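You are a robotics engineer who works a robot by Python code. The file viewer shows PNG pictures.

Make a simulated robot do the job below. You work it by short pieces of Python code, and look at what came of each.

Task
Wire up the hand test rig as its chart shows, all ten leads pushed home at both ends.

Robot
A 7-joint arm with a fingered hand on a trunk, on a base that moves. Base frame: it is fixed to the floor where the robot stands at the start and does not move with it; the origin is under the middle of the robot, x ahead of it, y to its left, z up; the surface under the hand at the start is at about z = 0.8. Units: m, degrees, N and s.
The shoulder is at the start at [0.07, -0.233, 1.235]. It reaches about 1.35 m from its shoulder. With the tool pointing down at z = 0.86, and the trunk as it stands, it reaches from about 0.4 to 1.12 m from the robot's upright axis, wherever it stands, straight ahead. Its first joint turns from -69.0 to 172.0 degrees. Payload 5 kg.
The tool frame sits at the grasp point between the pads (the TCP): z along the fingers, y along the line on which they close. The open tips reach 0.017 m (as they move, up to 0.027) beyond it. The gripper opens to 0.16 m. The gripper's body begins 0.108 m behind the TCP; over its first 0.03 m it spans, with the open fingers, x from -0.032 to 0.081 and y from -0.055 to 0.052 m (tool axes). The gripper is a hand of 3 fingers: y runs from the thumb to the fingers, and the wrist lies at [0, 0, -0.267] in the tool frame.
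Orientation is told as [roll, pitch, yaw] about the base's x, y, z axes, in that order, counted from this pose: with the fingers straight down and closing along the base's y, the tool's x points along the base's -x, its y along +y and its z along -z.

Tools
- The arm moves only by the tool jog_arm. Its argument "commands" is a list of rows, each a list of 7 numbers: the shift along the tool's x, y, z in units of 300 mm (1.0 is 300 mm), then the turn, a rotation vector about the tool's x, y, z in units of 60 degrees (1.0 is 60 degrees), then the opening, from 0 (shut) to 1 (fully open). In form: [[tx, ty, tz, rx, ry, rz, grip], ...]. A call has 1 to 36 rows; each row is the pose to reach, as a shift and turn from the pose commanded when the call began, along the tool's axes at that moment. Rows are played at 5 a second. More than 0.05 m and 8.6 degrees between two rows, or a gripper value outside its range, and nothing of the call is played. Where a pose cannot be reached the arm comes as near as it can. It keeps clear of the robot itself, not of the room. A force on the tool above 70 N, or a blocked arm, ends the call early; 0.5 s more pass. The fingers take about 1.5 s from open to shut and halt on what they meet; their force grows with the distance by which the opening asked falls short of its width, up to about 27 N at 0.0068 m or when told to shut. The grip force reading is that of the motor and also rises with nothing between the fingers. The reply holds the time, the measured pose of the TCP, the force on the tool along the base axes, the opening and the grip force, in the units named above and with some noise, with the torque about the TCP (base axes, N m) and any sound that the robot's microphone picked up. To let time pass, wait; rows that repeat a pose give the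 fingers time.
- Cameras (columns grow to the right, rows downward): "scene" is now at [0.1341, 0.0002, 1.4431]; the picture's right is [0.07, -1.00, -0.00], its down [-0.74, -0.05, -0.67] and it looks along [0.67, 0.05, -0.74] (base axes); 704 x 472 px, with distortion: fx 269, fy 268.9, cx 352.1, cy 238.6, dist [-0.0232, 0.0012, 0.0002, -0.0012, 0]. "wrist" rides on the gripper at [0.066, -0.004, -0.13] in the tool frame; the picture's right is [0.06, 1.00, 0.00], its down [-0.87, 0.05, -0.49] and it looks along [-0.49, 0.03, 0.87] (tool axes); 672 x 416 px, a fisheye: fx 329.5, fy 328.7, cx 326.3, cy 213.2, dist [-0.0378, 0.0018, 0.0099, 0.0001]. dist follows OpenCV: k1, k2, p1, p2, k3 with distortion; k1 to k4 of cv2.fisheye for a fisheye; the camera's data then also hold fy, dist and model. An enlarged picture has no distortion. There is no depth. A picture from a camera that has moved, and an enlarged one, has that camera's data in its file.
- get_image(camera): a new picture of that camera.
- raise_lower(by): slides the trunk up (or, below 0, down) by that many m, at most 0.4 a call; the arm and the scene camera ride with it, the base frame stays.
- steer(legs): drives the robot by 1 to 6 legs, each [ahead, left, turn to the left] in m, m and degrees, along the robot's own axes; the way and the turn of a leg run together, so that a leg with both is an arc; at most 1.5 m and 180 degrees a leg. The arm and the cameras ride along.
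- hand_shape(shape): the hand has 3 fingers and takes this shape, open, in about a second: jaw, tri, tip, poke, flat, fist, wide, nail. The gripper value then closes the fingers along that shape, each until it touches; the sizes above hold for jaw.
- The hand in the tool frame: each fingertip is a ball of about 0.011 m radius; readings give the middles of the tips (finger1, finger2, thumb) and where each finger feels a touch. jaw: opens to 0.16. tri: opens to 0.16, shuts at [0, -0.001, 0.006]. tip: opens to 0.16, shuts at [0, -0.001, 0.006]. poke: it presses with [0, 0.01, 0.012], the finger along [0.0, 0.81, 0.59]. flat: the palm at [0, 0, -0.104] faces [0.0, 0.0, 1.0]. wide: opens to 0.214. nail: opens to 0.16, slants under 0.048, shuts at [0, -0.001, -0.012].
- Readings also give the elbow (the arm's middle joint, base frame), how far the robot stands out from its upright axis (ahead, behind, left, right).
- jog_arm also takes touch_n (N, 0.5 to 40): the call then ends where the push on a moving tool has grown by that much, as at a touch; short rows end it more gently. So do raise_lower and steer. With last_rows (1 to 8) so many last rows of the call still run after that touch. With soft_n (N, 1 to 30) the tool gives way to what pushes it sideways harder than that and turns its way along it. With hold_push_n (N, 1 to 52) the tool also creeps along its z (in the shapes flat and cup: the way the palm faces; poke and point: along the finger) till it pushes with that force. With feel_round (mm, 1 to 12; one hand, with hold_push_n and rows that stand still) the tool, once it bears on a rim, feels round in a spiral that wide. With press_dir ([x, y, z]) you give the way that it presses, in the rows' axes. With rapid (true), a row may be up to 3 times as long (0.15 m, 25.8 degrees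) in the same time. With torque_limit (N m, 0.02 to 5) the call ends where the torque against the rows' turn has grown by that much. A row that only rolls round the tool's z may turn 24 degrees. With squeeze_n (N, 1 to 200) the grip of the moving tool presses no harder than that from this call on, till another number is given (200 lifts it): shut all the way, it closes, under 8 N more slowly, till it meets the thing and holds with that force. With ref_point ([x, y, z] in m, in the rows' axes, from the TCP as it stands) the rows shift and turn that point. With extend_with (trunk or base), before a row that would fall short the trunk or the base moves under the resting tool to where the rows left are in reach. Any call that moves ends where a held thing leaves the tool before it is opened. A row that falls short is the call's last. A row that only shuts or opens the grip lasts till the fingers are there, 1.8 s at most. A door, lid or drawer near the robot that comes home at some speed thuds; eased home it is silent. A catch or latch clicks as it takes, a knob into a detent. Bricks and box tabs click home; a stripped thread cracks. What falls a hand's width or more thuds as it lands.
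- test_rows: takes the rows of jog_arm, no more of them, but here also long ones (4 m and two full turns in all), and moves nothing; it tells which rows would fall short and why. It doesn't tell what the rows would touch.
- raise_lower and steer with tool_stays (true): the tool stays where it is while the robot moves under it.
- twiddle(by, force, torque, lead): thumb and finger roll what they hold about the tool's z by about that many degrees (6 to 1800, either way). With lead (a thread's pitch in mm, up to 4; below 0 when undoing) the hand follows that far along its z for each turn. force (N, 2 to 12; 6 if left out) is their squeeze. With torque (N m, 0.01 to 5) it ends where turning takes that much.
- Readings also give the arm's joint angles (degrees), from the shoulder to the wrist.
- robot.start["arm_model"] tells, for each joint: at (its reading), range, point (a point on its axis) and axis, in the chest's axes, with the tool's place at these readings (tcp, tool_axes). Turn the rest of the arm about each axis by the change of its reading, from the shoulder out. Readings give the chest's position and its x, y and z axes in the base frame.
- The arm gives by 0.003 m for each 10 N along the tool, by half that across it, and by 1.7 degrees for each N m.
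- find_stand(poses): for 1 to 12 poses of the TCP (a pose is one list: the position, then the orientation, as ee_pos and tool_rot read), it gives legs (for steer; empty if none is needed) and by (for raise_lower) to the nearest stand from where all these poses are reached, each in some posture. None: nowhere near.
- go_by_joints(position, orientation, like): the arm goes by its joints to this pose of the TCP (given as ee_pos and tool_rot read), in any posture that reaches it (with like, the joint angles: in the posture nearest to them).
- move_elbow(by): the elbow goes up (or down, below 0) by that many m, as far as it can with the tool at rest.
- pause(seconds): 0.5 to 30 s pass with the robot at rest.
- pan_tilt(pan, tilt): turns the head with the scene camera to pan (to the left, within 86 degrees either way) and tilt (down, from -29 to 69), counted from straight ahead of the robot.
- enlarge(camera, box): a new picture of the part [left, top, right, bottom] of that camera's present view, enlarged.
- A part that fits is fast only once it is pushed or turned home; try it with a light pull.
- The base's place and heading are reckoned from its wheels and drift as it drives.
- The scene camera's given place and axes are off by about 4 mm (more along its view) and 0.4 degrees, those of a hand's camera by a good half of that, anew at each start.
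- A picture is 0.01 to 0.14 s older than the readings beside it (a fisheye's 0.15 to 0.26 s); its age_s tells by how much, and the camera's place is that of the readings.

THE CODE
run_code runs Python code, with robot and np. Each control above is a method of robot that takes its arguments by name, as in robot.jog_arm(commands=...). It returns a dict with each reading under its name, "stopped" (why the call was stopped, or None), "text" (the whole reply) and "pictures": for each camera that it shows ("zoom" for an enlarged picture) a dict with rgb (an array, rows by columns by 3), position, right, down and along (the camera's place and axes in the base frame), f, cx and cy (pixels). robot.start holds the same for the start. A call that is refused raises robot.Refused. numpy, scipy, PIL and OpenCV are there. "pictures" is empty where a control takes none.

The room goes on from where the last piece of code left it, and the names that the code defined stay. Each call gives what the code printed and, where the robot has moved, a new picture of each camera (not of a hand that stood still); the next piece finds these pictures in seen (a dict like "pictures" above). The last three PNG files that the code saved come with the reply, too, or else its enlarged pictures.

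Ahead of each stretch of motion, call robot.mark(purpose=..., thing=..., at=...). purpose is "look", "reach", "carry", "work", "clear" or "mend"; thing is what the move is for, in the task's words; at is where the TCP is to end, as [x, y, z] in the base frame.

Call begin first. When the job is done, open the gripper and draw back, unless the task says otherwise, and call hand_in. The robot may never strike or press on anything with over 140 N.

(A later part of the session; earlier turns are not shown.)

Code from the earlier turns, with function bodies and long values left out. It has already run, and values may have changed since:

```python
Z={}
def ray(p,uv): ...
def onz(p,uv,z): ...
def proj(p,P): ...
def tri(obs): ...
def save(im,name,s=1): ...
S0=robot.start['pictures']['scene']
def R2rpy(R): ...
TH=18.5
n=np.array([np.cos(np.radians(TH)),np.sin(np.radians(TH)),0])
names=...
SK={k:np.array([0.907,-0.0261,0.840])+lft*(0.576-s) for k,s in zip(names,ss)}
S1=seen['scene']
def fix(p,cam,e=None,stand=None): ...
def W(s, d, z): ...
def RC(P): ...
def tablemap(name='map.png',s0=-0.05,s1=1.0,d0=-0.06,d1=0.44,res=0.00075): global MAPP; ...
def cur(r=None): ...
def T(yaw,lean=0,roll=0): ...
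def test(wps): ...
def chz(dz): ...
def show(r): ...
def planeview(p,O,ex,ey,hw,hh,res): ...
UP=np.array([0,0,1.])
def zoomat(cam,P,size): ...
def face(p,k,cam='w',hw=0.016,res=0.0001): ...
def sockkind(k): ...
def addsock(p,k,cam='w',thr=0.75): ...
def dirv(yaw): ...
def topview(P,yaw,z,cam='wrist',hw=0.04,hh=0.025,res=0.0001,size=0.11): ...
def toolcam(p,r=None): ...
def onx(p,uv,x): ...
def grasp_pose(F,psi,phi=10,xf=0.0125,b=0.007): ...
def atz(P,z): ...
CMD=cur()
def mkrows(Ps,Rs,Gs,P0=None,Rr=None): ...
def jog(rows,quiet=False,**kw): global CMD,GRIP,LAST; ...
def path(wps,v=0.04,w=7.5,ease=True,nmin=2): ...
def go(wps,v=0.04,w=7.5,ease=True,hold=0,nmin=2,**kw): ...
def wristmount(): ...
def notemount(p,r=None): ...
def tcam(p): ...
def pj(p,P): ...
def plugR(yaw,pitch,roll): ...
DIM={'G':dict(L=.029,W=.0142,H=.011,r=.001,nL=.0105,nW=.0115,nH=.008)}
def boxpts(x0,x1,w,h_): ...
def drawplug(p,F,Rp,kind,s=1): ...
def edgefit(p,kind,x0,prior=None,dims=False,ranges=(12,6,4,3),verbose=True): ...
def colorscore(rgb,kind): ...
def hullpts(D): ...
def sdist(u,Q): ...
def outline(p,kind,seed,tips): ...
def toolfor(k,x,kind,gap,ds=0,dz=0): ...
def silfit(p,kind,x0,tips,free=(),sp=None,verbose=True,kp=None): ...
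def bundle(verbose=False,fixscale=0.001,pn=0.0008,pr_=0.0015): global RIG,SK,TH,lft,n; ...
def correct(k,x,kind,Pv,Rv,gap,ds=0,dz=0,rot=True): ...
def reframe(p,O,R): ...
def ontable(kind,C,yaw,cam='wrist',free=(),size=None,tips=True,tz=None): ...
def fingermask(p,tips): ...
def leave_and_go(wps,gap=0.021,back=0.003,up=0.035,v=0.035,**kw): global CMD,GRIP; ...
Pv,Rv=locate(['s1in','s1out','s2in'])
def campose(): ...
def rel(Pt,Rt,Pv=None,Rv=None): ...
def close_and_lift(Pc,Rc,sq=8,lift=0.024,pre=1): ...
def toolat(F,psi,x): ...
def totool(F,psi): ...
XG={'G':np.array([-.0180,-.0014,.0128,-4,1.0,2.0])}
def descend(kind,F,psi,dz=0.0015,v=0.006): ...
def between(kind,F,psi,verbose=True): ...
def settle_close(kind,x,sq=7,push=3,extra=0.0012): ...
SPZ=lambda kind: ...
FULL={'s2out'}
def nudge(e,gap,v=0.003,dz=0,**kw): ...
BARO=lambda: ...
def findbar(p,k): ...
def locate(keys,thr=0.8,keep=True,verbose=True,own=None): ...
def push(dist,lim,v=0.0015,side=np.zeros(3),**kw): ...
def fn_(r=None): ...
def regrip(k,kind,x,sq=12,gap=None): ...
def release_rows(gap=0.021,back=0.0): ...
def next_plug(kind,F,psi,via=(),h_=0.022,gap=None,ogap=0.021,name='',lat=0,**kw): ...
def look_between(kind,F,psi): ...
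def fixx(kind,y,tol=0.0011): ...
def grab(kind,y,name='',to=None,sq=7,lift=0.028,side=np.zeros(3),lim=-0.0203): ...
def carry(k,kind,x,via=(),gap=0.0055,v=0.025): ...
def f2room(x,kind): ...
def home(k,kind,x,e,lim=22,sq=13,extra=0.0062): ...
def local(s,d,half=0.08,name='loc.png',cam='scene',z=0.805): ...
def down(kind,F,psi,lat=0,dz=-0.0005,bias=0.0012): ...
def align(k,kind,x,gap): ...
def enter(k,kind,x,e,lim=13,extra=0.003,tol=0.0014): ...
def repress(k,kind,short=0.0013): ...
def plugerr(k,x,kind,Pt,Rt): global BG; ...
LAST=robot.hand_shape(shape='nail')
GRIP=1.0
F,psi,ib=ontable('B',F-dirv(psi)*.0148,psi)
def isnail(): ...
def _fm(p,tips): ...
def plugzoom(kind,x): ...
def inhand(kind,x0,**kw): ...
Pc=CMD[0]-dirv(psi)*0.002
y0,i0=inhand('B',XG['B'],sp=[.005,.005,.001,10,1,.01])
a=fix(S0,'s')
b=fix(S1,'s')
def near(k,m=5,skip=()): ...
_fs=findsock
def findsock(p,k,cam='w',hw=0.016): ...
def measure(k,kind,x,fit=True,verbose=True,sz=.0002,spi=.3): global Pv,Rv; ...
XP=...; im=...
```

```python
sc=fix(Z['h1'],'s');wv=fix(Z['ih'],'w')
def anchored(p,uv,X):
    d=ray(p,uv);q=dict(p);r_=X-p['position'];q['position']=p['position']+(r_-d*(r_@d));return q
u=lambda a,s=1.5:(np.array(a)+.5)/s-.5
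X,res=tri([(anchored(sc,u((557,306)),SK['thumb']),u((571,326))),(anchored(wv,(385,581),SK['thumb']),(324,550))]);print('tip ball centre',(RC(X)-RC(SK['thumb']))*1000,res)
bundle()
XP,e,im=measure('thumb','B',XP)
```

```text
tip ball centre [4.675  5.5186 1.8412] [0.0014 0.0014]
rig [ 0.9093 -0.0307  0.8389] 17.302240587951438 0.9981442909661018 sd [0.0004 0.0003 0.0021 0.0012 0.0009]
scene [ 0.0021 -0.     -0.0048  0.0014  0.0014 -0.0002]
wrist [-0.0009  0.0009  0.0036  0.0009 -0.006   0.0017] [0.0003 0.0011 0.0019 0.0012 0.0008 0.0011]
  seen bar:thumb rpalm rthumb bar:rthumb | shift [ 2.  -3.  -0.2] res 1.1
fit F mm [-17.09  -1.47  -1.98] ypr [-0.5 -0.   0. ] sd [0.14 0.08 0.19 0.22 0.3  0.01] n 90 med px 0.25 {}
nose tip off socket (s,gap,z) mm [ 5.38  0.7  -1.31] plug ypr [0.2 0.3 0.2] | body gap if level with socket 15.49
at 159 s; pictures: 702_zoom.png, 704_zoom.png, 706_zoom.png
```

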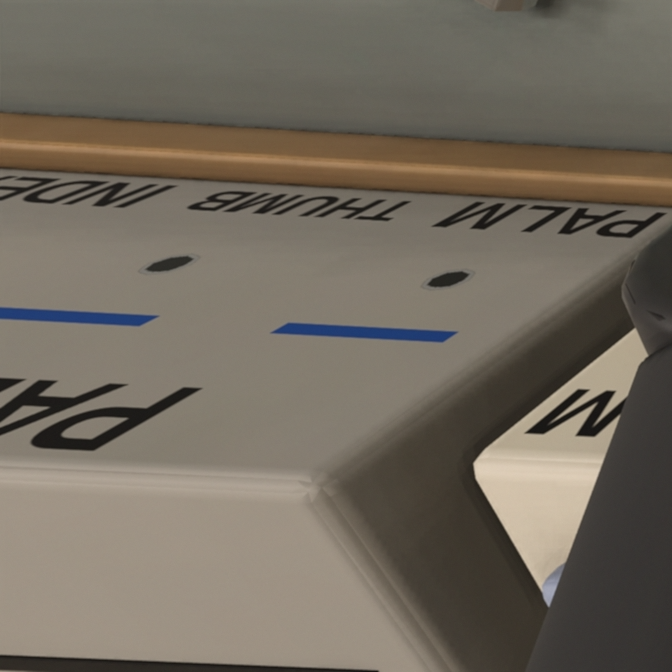

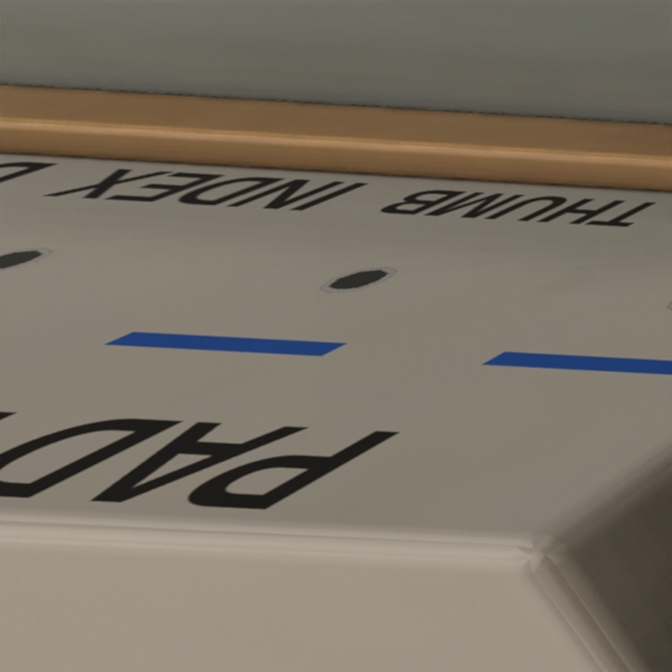

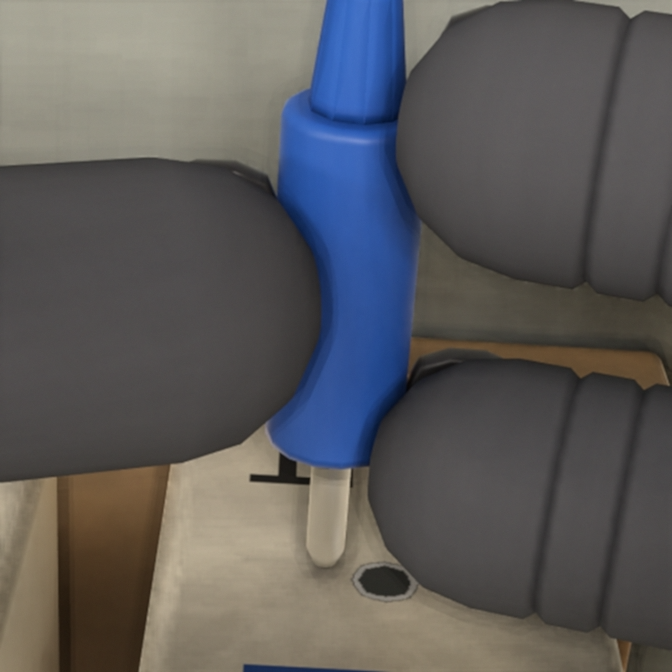

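```python
def f2room(x,kind):
    a=plugR(*x[3:6])[:,0];f2=np.array(LAST['fingertips'][1]);f2=np.array([-.015,f2[1],-.012 if isnail() else .006])
    return DIM[kind]['nL']-(0.0102-((x[:3]-f2)@a))
XP,e,im=enter('thumb','B',XP,e,lim=8,tol=0.001,extra=0.002);save(im,'h2.png')
```

```text
t 159.9 rig [-0.0065  0.0377  0.8383] rpy [0.2, 0.3, 18.0] F(s,-d,z) [-0.2  0.2 -0.2] T [0.01, -0.02, 0.0] gap 0.004 gf 5.1 q [104, 0, -116, 84, -65, 16, 84] stop None
    fingertips: [[0.015, 0.0119, -0.012], [-0.0147, 0.0116, -0.0122], [-0.0001, -0.0153, -0.0127]]
    touch: [[0.0107, 0.0043, -0.0025], [-0.0141, 0.0042, -0.0016], [-0.002, -0.0066, -0.0019]]
    joints allow a turn about the tool's z of: [90.0, -270.0]
    meas-cmd mm (s,d,z) [-1.7  0.2 -0.6] rot [-0.18  0.12 -0.16]
  seen thumb bar:thumb rpalm rthumb bar:rthumb | shift [ 1.8 -2.6 -1.5] res 1.0
fit F mm [-17.1   -1.48  -1.96] ypr [-0.5 -0.   0. ] sd [0.14 0.08 0.19 0.23 0.3  0.01] n 88 med px 0.30 {}
nose tip off socket (s,gap,z) mm [-0.45  2.69  0.88] plug ypr [0.1 0.3 0.2] | body gap if level with socket 16.09
room 6.0
t 161.8 rig [-0.0042  0.0287  0.8377] rpy [0.2, 0.3, 18.0] F(s,-d,z) [ 1.3 -3.2  0.7] T [-0.02, -0.02, 0.0] gap 0.0036 gf 4.7 q [104, 0, -116, 82, -66, 17, 83] stop None
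    fingertips: [[0.015, 0.0119, -0.012], [-0.0155, 0.0125, -0.0111], [-0.0001, -0.0153, -0.0127]]
    touch: [[0.0117, 0.0039, -0.0018], [-0.0188, 0.0098, -0.008], [-0.001, -0.0071, -0.0015]]
    joints allow a turn about the tool's z of: [90.0, -270.0]
    meas-cmd mm (s,d,z) [ 0.2  1.9 -0.3] rot [-0.18  0.12 -0.16]
  seen bar:thumb rpalm | shift [ 2.4 -1.9 -1.2] res 0.2
fit F mm [-14.19  -1.45  -1.98] ypr [-0.5 -0.   0. ] sd [0.14 0.06 0.19 0.18 0.3  0.01] n 100 med px 0.21 {}
nose tip off socket (s,gap,z) mm [-0.21 -3.53  0.51] plug ypr [0.1 0.1 0.1] | body gap if level with socket 10.14
at 162 s; pictures: scene, wrist, h2.png
```

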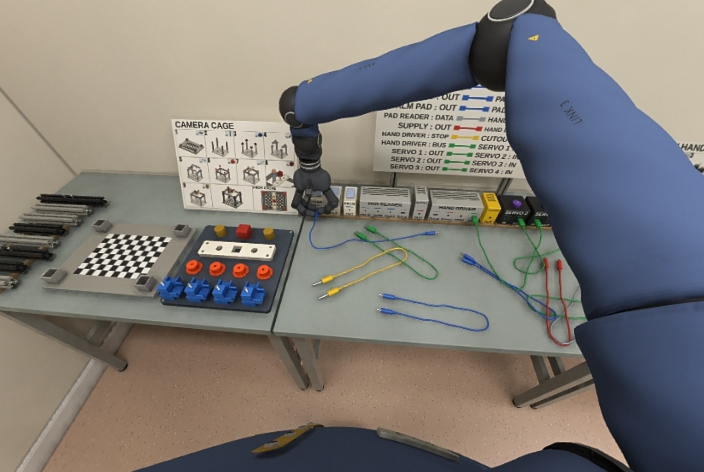

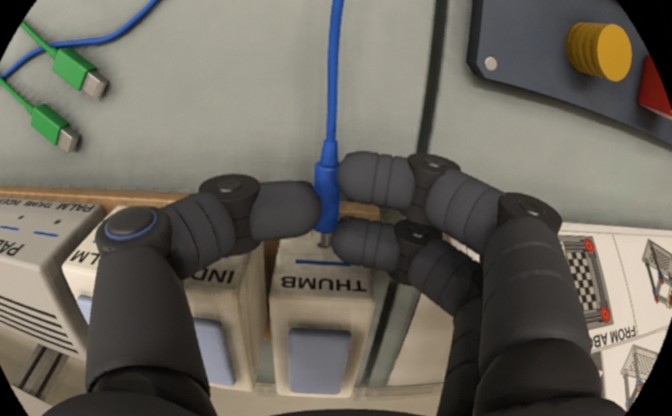

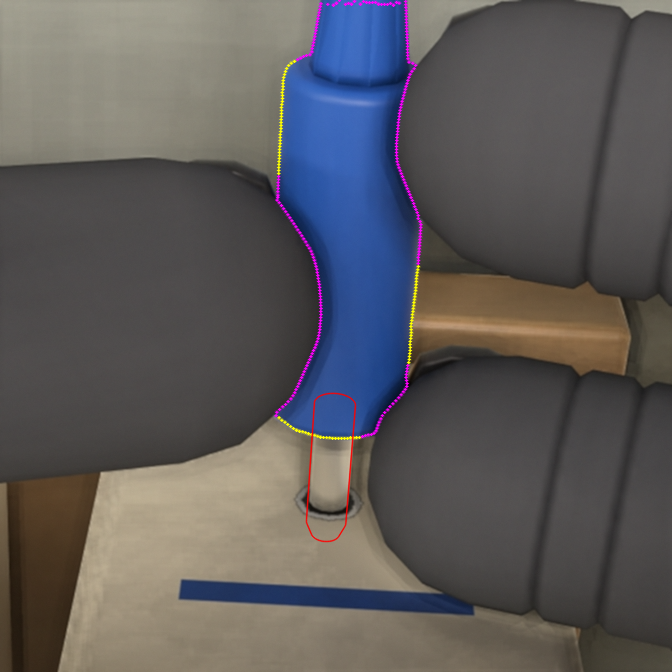

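```python
jog(mkrows([CMD[0]-n*0.0006]*2,[CMD[1]]*2,[0,0]),squeeze_n=1,quiet=True)
go([(CMD[0]-n*0.006,CMD[1],None)],v=0.002,ease=False,hold=1)
XP,e,im=measure('thumb','B',XP+[-.003,0,0,0,0,0]);save(im,'h2.png')
```

```text
t 163.8 rig [-0.0044  0.0331  0.8351] rpy [0.2, 0.3, 18.0] F(s,-d,z) [-0.3  0.2  0.1] T [0.01, -0.01, 0.02] gap 0.0039 gf 0.4 q [104, 0, -116, 83, -66, 16, 84] stop None
    fingertips: [[0.0145, 0.0105, -0.0123], [-0.0155, 0.0125, -0.0111], [-0.0001, -0.0153, -0.0127]]
    touch: [[0.0091, 0.0036, -0.0038], [-0.0111, 0.0036, -0.0019], [-0.007, -0.0081, -0.0013]]
    joints allow a turn about the tool's z of: [90.0, -270.0]
    meas-cmd mm (s,d,z) [ 0.  -0.3 -2.9] rot [-0.18  0.12 -0.16]
  seen bar:thumb rpalm bar:rpalm | shift [ 2.7 -2.1 -1.6] res 0.9
Traceback (most recent call last):
  File "code82", line 24, in measure
    y,im=inhand(kind,x,sp=[.003,.003,sz,3,spi,1.0 if not DIM[kind].get('round') else .01])
         ~~~~~~^^^^^^^^^^^^^^^^^^^^^^^^^^^^^^^^^^^^^^^^^^^^^^^^^^^^^^^^^^^^^^^^^^^^^^^^^^^
  File "code79", line 17, in inhand
    return silfit(tcam(plugzoom(kind,np.array(x0,float))),kind,x0,LAST['fingertips'],**kw)
  File "code43", line 4, in silfit
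    D=dict(DIM[kind]);x0=np.array(x0,float);Q,ok=outline(p,kind,pj(p,x0[:3]+plugR(*x0[3:6])@[-D['L']/2,0,D['H']/3]),tips)
                                                 ~~~~~~~^^^^^^^^^^^^^^^^^^^^^^^^^^^^^^^^^^^^^^^^^^^^^^^^^^^^^^^^^^^^^^^^^
  File "code40", line 31, in outline
    u=np.round(seed).astype(int);win=lab[max(0,u[1]-30):u[1]+30,max(0,u[0]-30):u[0]+30];l=np.bincount(win[win>0]).argmax();m=ndi.binary_fill_holes(lab==l)
                                                                                          ~~~~~~~~~~~~~~~~~~~~~~~~~~~~~~^^
ValueError: attempt to get argmax of an empty sequence
at 165 s; pictures: scene, wrist, 736_zoom.png, 738_zoom.png, 740_zoom.png
```

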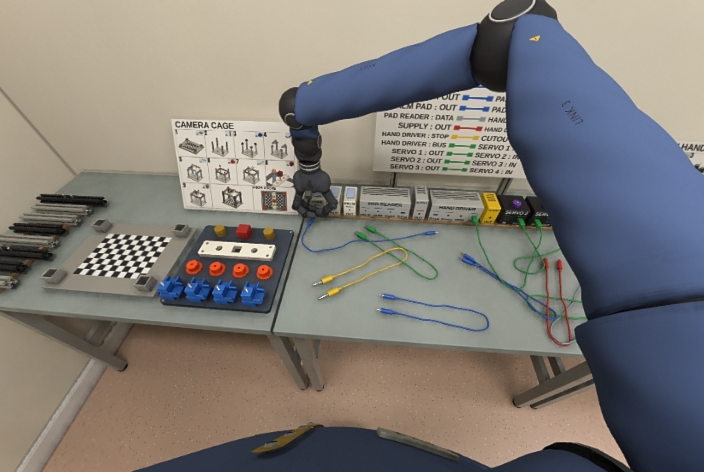

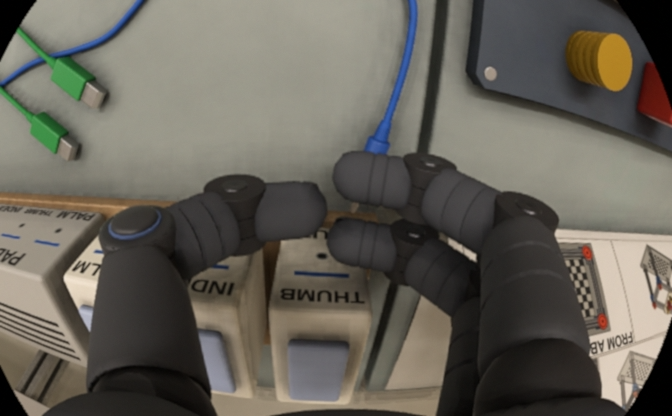

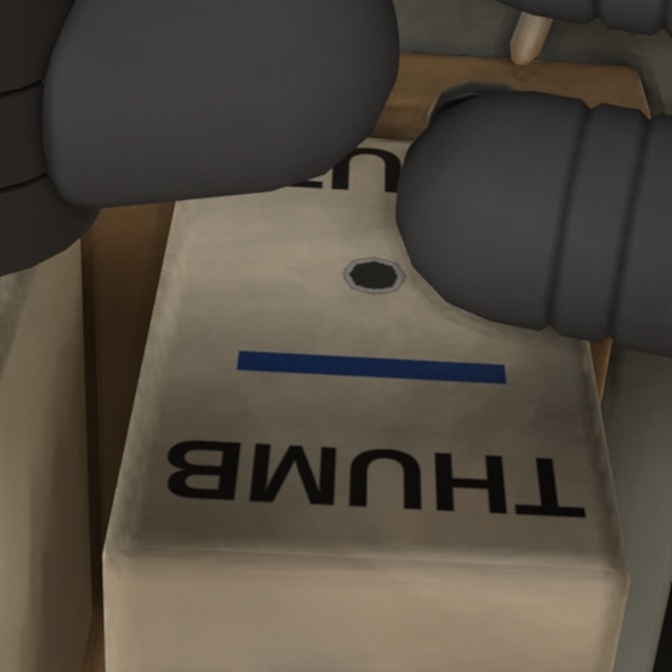

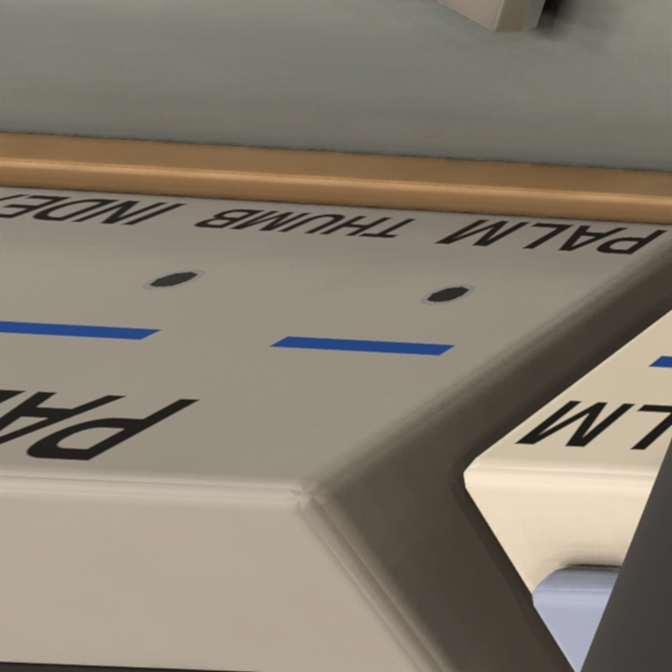

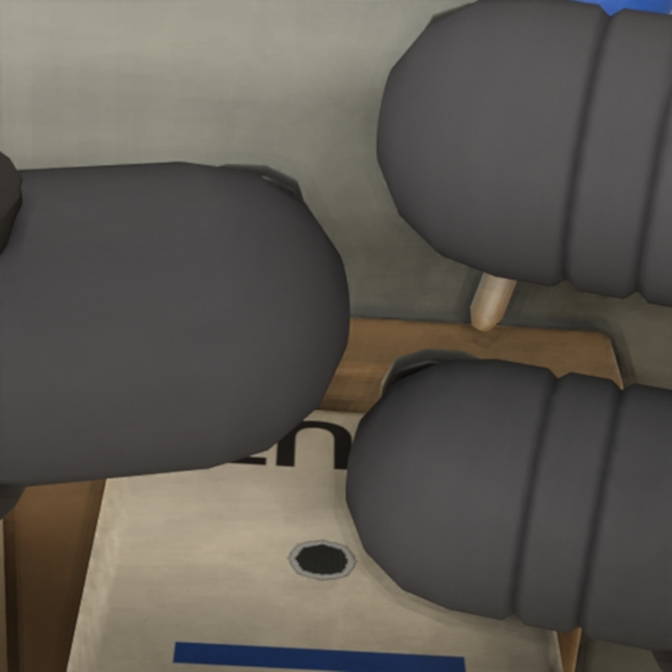

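```python
pw=robot.get_image(camera='wrist')['pictures']['wrist'];ps=robot.get_image(camera='scene')['pictures']['scene']
save(pw['rgb'],'w.png',2);save(ps['rgb'],'s.png',2)
tablemap()
print(LAST['text'])
```

```text
time_s: 163.8
ee_pos: [0.7054, 0.5125, 0.8351]
tool_rot: [0.2, 0.3, 18.0]
ft_force: [0.1, 0.3, 0.1]
torque: [0.01, -0.01, 0.02]
finger_gap: 0.0039
grasp_force: 0.4
shape: nail
fingertips: [[0.0145, 0.0105, -0.0123], [-0.0155, 0.0125, -0.0111], [-0.0001, -0.0153, -0.0127]]
touch: [[0.0091, 0.0036, -0.0038], [-0.0111, 0.0036, -0.0019], [-0.007, -0.0081, -0.0013]]
joint angles: [103.6, -0.1, -115.9, 83.1, -65.5, 16.5, 83.5]
elbow: [0.6667, 0.1123, 1.3552]
joints allow a turn about the tool's z of: [90.0, -270.0]
trunk travel left (down, up): [-0.627, 0.313]
robot x, y, heading: [0.0135, 0.1117, 17.9]
stands out: [0.831, 0.28, 0.28, 0.315]
chest position: [0.0227, 0.1121, 1.2371]
chest axes: [[0.9526, 0.304, -0.0053], [-0.304, 0.9527, 0.0011], [0.0054, 0.0005, 1.0]]
head pan, tilt: [4.3, 47.8]
at 165 s; pictures: w.png, s.png, map.png
```

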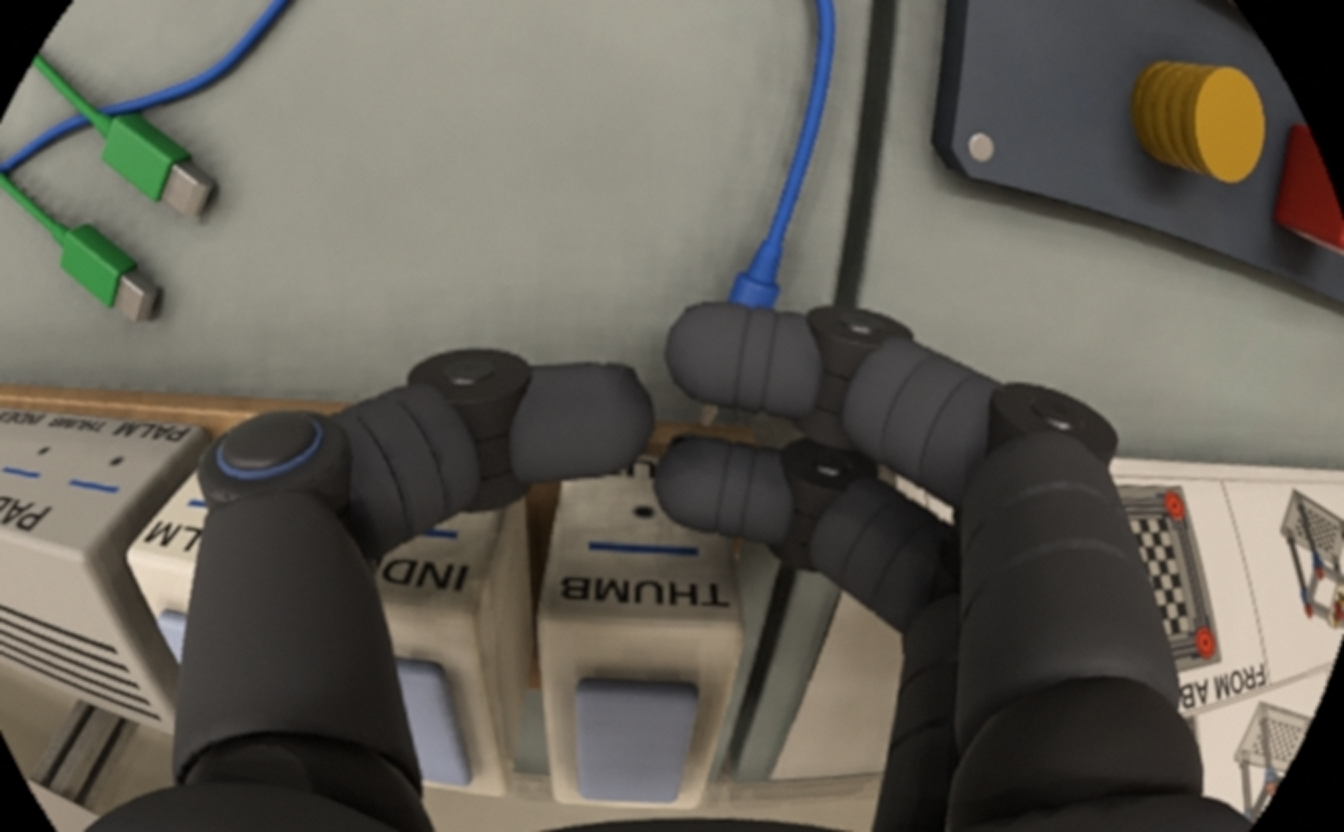

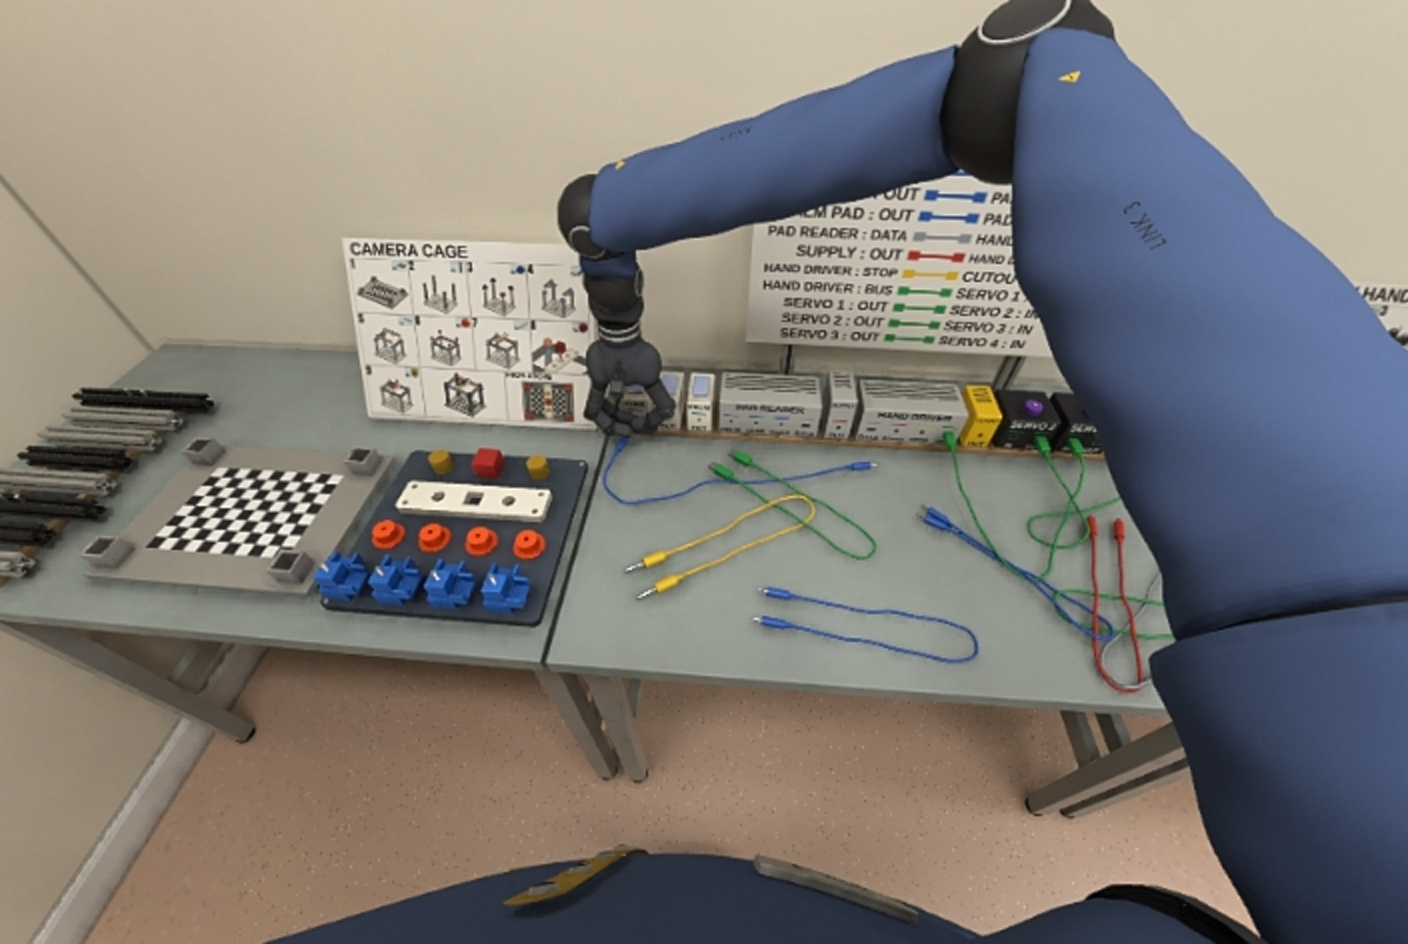

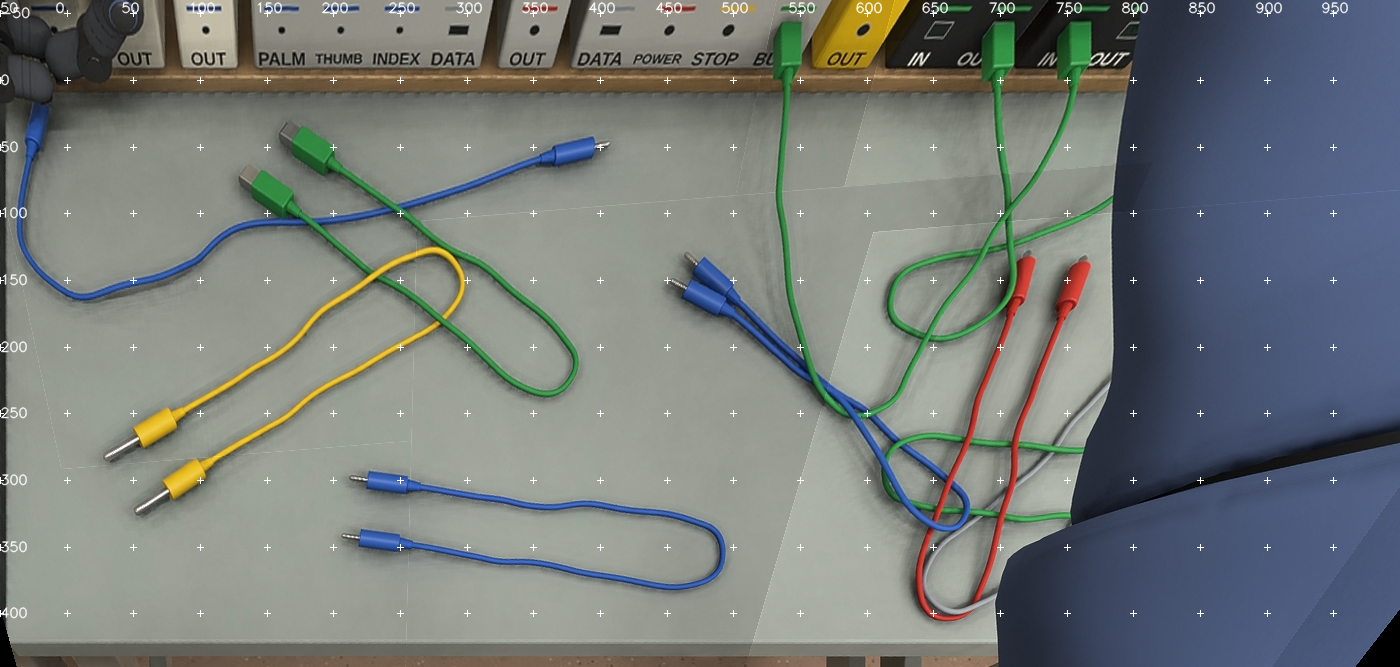

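```python
a=zoomat('wrist',W(-0.022,0.035,0.807),0.09);b=zoomat('scene',W(-0.022,0.035,0.807),0.25)
save(a,'a.png');save(b,'b.png')
```

```text
at 165 s; pictures: a.png, b.png
```

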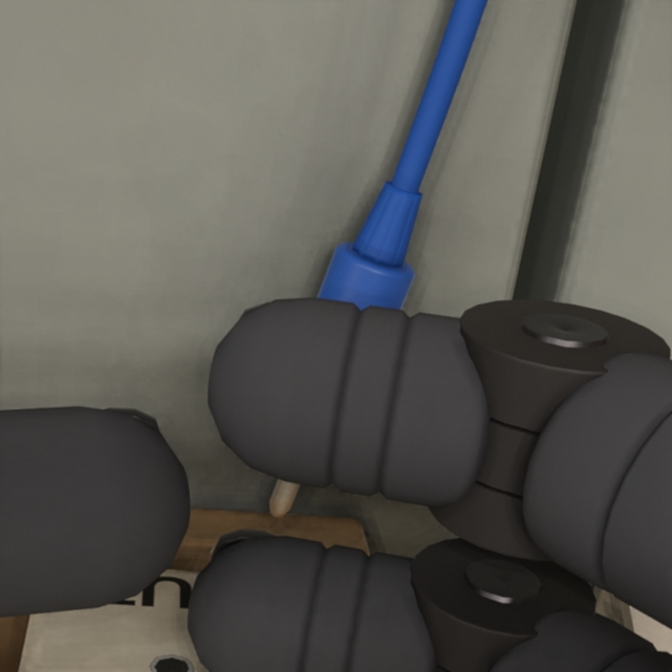

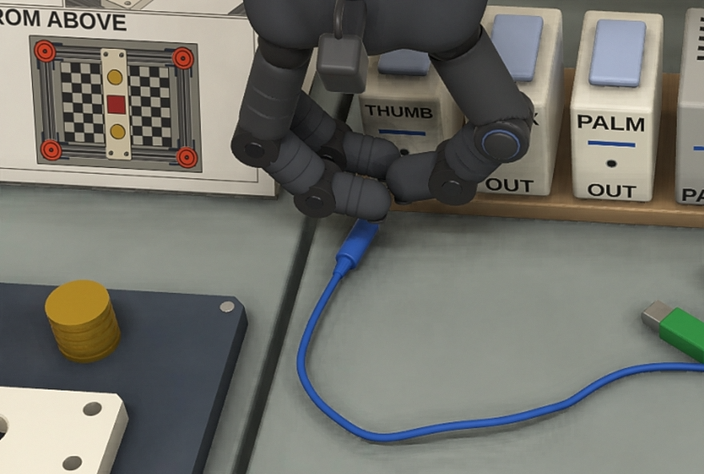

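```python
pa=fix(a,'w');pb=fix(b,'s')
for nm,uv in (('tip',(279,516)),('relief base',(382,258)),('relief end',(403,187))):
    print(nm,RC(onz(pa,np.array(uv,float),0.8069)).round(4))
for nm,uv in (('relief base',(349,256)),('relief end',(340,274))):
    print('scene',nm,RC(onz(pb,np.array(uv,float),0.8069)).round(4))
print('card corner',RC(onz(pb,np.array([277,198.]),0.801)).round(4),RC(onz(pb,np.array([10,183.]),0.801)).round(4))
print('ledge corner',RC(onz(pa,np.array([360,520.]),0.813)).round(4),RC(onz(pa,np.array([200,510.]),0.813)).round(4))
Pv,Rv=campose();print(RC(Pv),RC(CMD[0]),R2rpy(CMD[1]))
Pv,Rv=locate(['thumb']+near('thumb',4,skip=['thumb']),own='thumb');print(RC(Pv))
```

```text
tip [-0.0192  0.0083  0.8069]
relief base [-0.0291  0.0507  0.8069]
relief end [-0.0305  0.0607  0.8069]
scene relief base [-0.024   0.0461  0.8069]
scene relief end [-0.0262  0.0593  0.8069]
card corner [-0.0726 -0.0001  0.801 ] [-0.2191 -0.0002  0.801 ]
ledge corner [-0.0308  0.0118  0.813 ] [-0.0063  0.0118  0.813 ]
[-0.0042  0.0321  0.8374] [-0.0044  0.0334  0.838 ] [ 0.334   0.129  18.1623]
  seen bar:thumb rpalm bar:rpalm | shift [ 2.7 -2.1 -1.6] res 0.9
[-0.0016  0.03    0.8358]
at 165 s; pictures: 760_zoom.png, 762_zoom.png
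```

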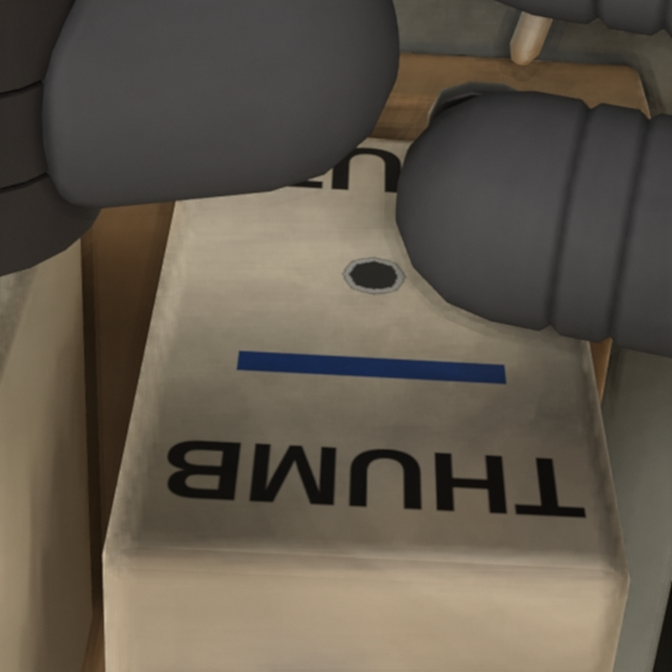

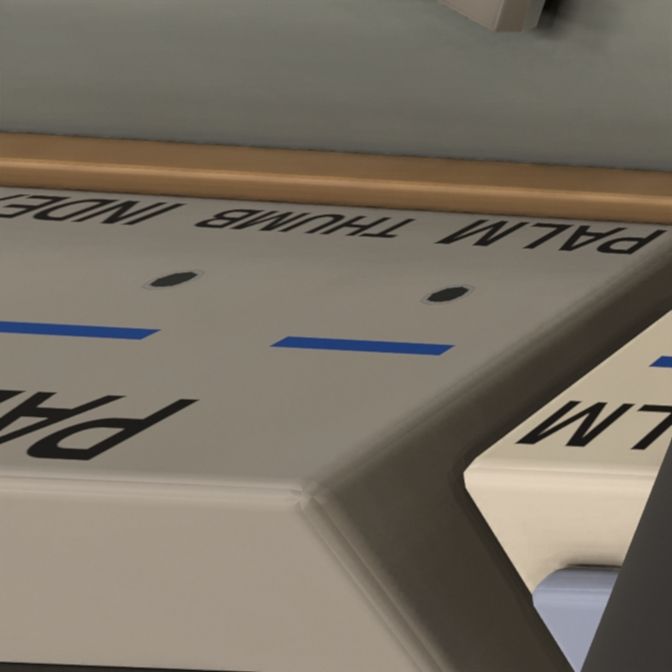

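```python
XG['B']=np.array([-0.0235,-0.0008,-0.0066,-4.,0,0])
F=W(-0.0224,0.0219,0.80685);psi=TH-13.1
G,RG=toolat(F,psi,XG['B']);print(RC(G),R2rpy(RG))
robot.mark(purpose='mend',thing='blue lead plug for THUMB PAD OUT',at=list(G))
Pc,Rc=rel(G+UP*0.016,RG)
go([(Pc+UP*0.010,Rc,0.022),(Pc,Rc,0.022,0.006)],v=0.012,hold=1,squeeze_n=5)
print(LAST['fingertips'])
F,psi,im=ontable('B',F-dirv(psi)*.0148,psi);save(im,'a.png')
```

```text
[-0.0269  0.045   0.8002] [0.     0.     8.2022]
t 166.4 rig [-0.0272  0.0473  0.8162] rpy [0.1, 0.3, 8.5] F(s,-d,z) [-0.  0.  0.] T [-0.03, 0.02, -0.03] gap 0.021 gf 0.0 q [102, -2, -115, 82, -66, 15, 94] stop None
    fingertips: [[0.0151, 0.0207, -0.0123], [-0.015, 0.0211, -0.0125], [0.0003, -0.0233, -0.0132]]
    joints allow a turn about the tool's z of: [80.0, -280.0]
    meas-cmd mm (s,d,z) [-0.1  1.  -0.6] rot [-0.12  0.41  0.12]
[[0.0151, 0.0207, -0.0123], [-0.015, 0.0211, -0.0125], [0.0003, -0.0233, -0.0132]]
B wrist F rig [-0.0207  0.0234  0.8069] yaw 4.1 []
at 166 s; pictures: scene, wrist, a.png
```

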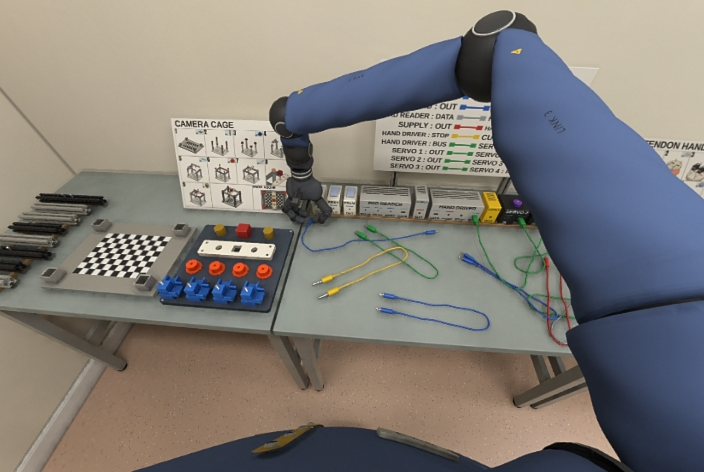

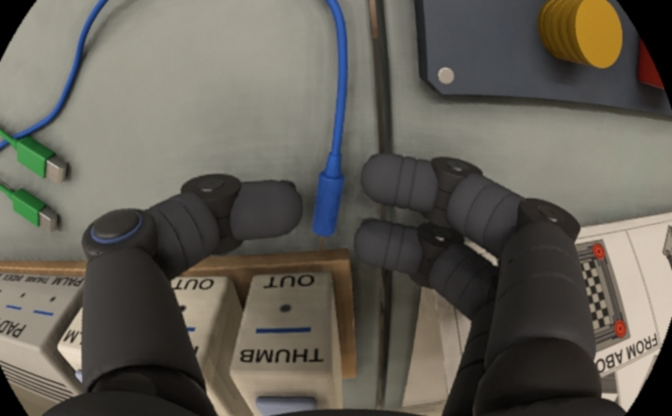

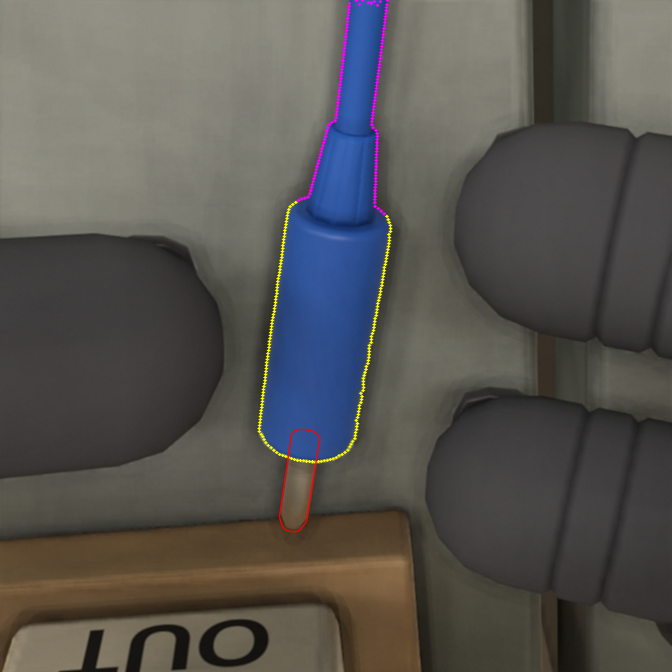

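```python
G,RG=toolat(F,psi,XG['B']);Pc,Rc=rel(G,RG)
go([(Pc+UP*0.008,Rc,None,0.005),(Pc-UP*0.001,Rc,None,0.0025)],ease=False,touch_n=3)
y,im=look_between('B',F,psi);save(im,'a.png');print(LAST['fingertips'])
```

```text
t 167.9 rig [-0.0263  0.0486  0.7987] rpy [0.2, -0.2, 8.0] F(s,-d,z) [-0.   0.9  2.4] T [-0.03, 0.04, 0.01] gap 0.021 gf 0.1 q [100, -2, -115, 82, -66, 13, 95] stop None
    fingertips: [[0.0151, 0.0207, -0.0123], [-0.015, 0.0211, -0.0125], [0.0003, -0.0233, -0.0132]]
    touch: [[0.0176, 0.0185, -0.0028], -, [0.0001, -0.0231, -0.0017]]
    joints allow a turn about the tool's z of: [80.0, -280.0]
    meas-cmd mm (s,d,z) [ 0.2  1.9 -1.3] rot [-0.08  0.14  0.  ]
fit F mm [-24.27  -0.18  -7.09] ypr [-3.7  0.3  0. ] sd [0.16 0.03 0.21 0.1  0.2  0.01] n 272 med px 0.57 {}
kinematic z -8.6
[[0.0151, 0.0207, -0.0123], [-0.015, 0.0211, -0.0125], [0.0003, -0.0233, -0.0132]]
at 168 s; pictures: scene, wrist, a.png
```

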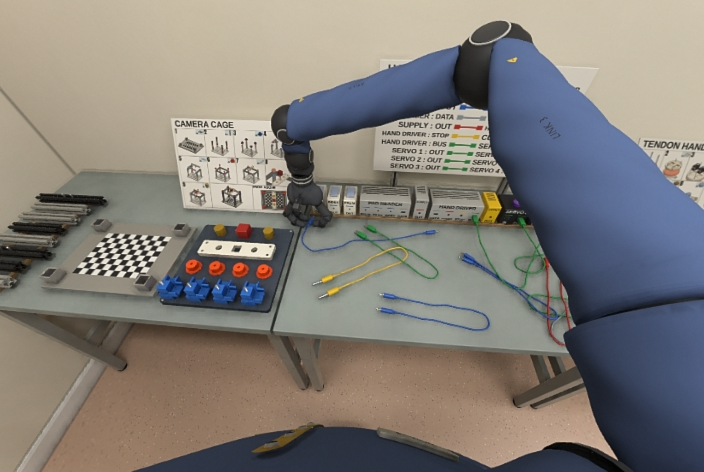

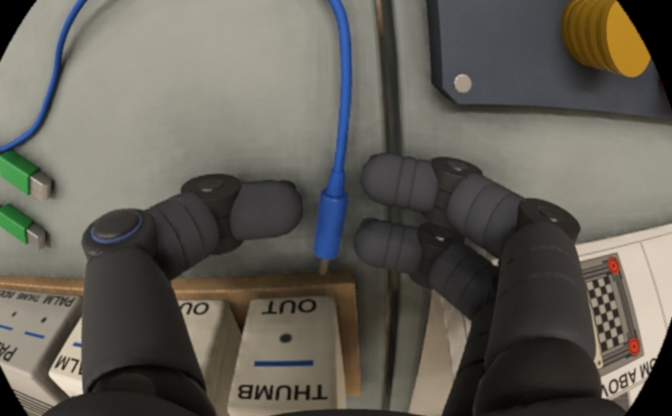

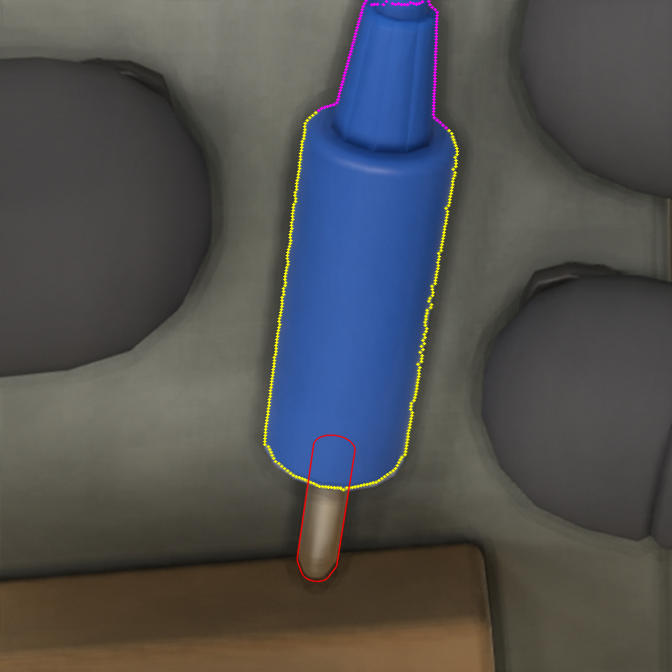

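```python
jog(mkrows([CMD[0]]*2,[CMD[1]]*2,[0,0]),squeeze_n=5,hold_push_n=3)
y0,i0=inhand('B',np.r_[y[0],-0.0008,-0.005,-4,0,0],sp=[.005,.005,.003,10,5,.01]);save(i0,'a.png')
```

```text
t 169.0 rig [-0.0269  0.0487  0.7989] rpy [0.3, -0.2, 8.0] F(s,-d,z) [-0.8 -0.1  2.8] T [-0.03, 0.03, 0.03] gap 0.0064 gf 5.0 q [100, -2, -115, 82, -66, 13, 95] stop None
    mean force: [-0.01, 0.19, 3.66]
    fingertips: [[0.016, 0.0113, -0.0127], [-0.0153, 0.0137, -0.0126], [-0.0001, -0.0161, -0.0128]]
    touch: [[0.0144, 0.0073, -0.0049], [-0.0156, 0.0077, -0.0054], [0.0005, -0.0103, -0.0073]]
    joints allow a turn about the tool's z of: [80.0, -280.0]
    meas-cmd mm (s,d,z) [0. 0. 0.] rot [0. 0. 0.]
fit F mm [-24.4   -2.15  -7.  ] ypr [-5.3  0.8  0. ] sd [0.63 0.07 0.62 0.51 2.48 0.01] n 112 med px 0.35 {}
at 169 s; pictures: scene, wrist, a.png
```

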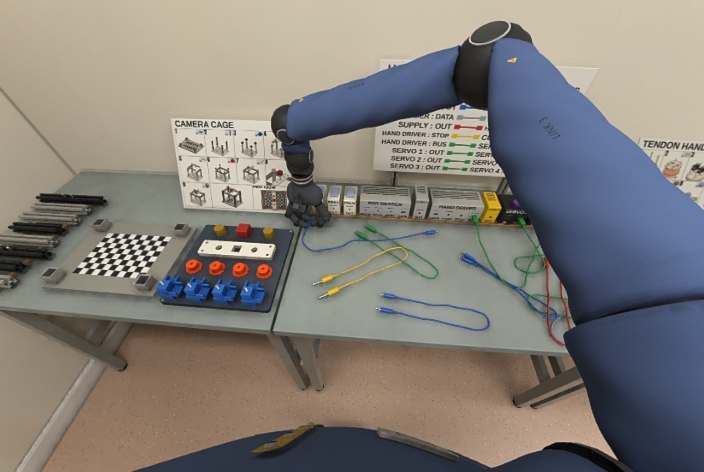

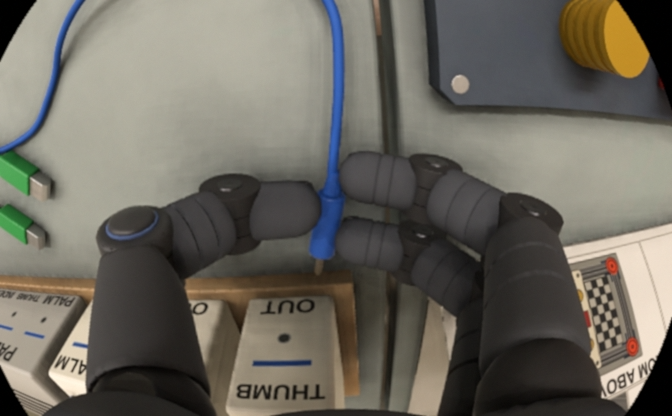

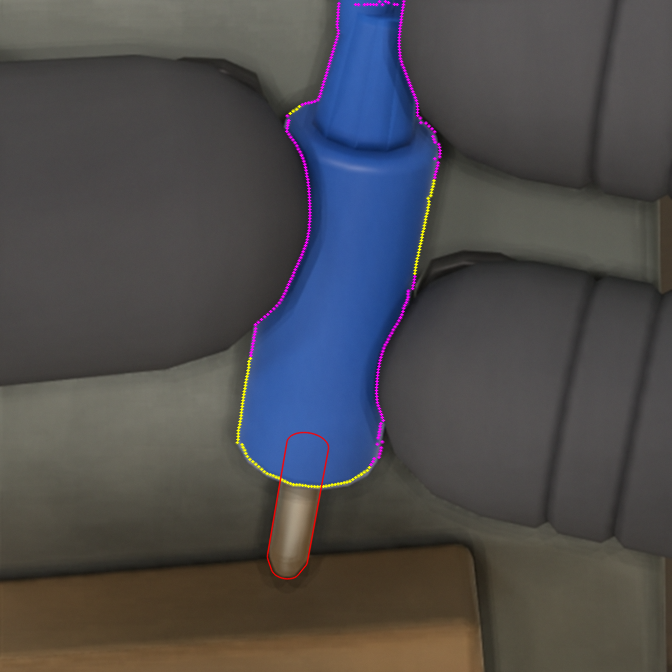

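```python
robot.mark(purpose='carry',thing='blue lead plug to THUMB PAD OUT',at=list(SK['thumb']-n*0.045))
go([(CMD[0]+UP*0.006,CMD[1],None,0.002),(CMD[0]+UP*0.014-n*0.003,CMD[1],None,0.005)],ease=False,hold=1)
y1,i1=inhand('B',np.r_[y0[0],-0.001,-0.005,-5,0,0],sp=[.005,.005,.003,10,5,.01]);save(i1,'a.png')
```

```text
t 170.6 rig [-0.0269  0.0502  0.8118] rpy [0.2, -0.2, 8.0] F(s,-d,z) [ 0.6  0.3 -0.8] T [0.01, 0.01, -0.01] gap 0.0049 gf 4.8 q [101, -2, -115, 83, -66, 14, 95] stop None
    fingertips: [[0.016, 0.0113, -0.0127], [-0.0147, 0.0127, -0.0108], [0.0003, -0.0154, -0.0132]]
    touch: [[0.0148, 0.0026, -0.009], [-0.0148, 0.0043, -0.0084], [-0.0007, -0.006, -0.01]]
    joints allow a turn about the tool's z of: [80.0, -290.0]
    meas-cmd mm (s,d,z) [-0.  -1.5 -1.1] rot [-0.1  -0.01 -0.  ]
fit F mm [-25.88  -2.19  -4.93] ypr [-4.4  2.5 -0. ] sd [1.08 0.07 1.35 0.54 2.72 0.01] n 97 med px 0.35 {}
at 171 s; pictures: scene, wrist, a.png
```

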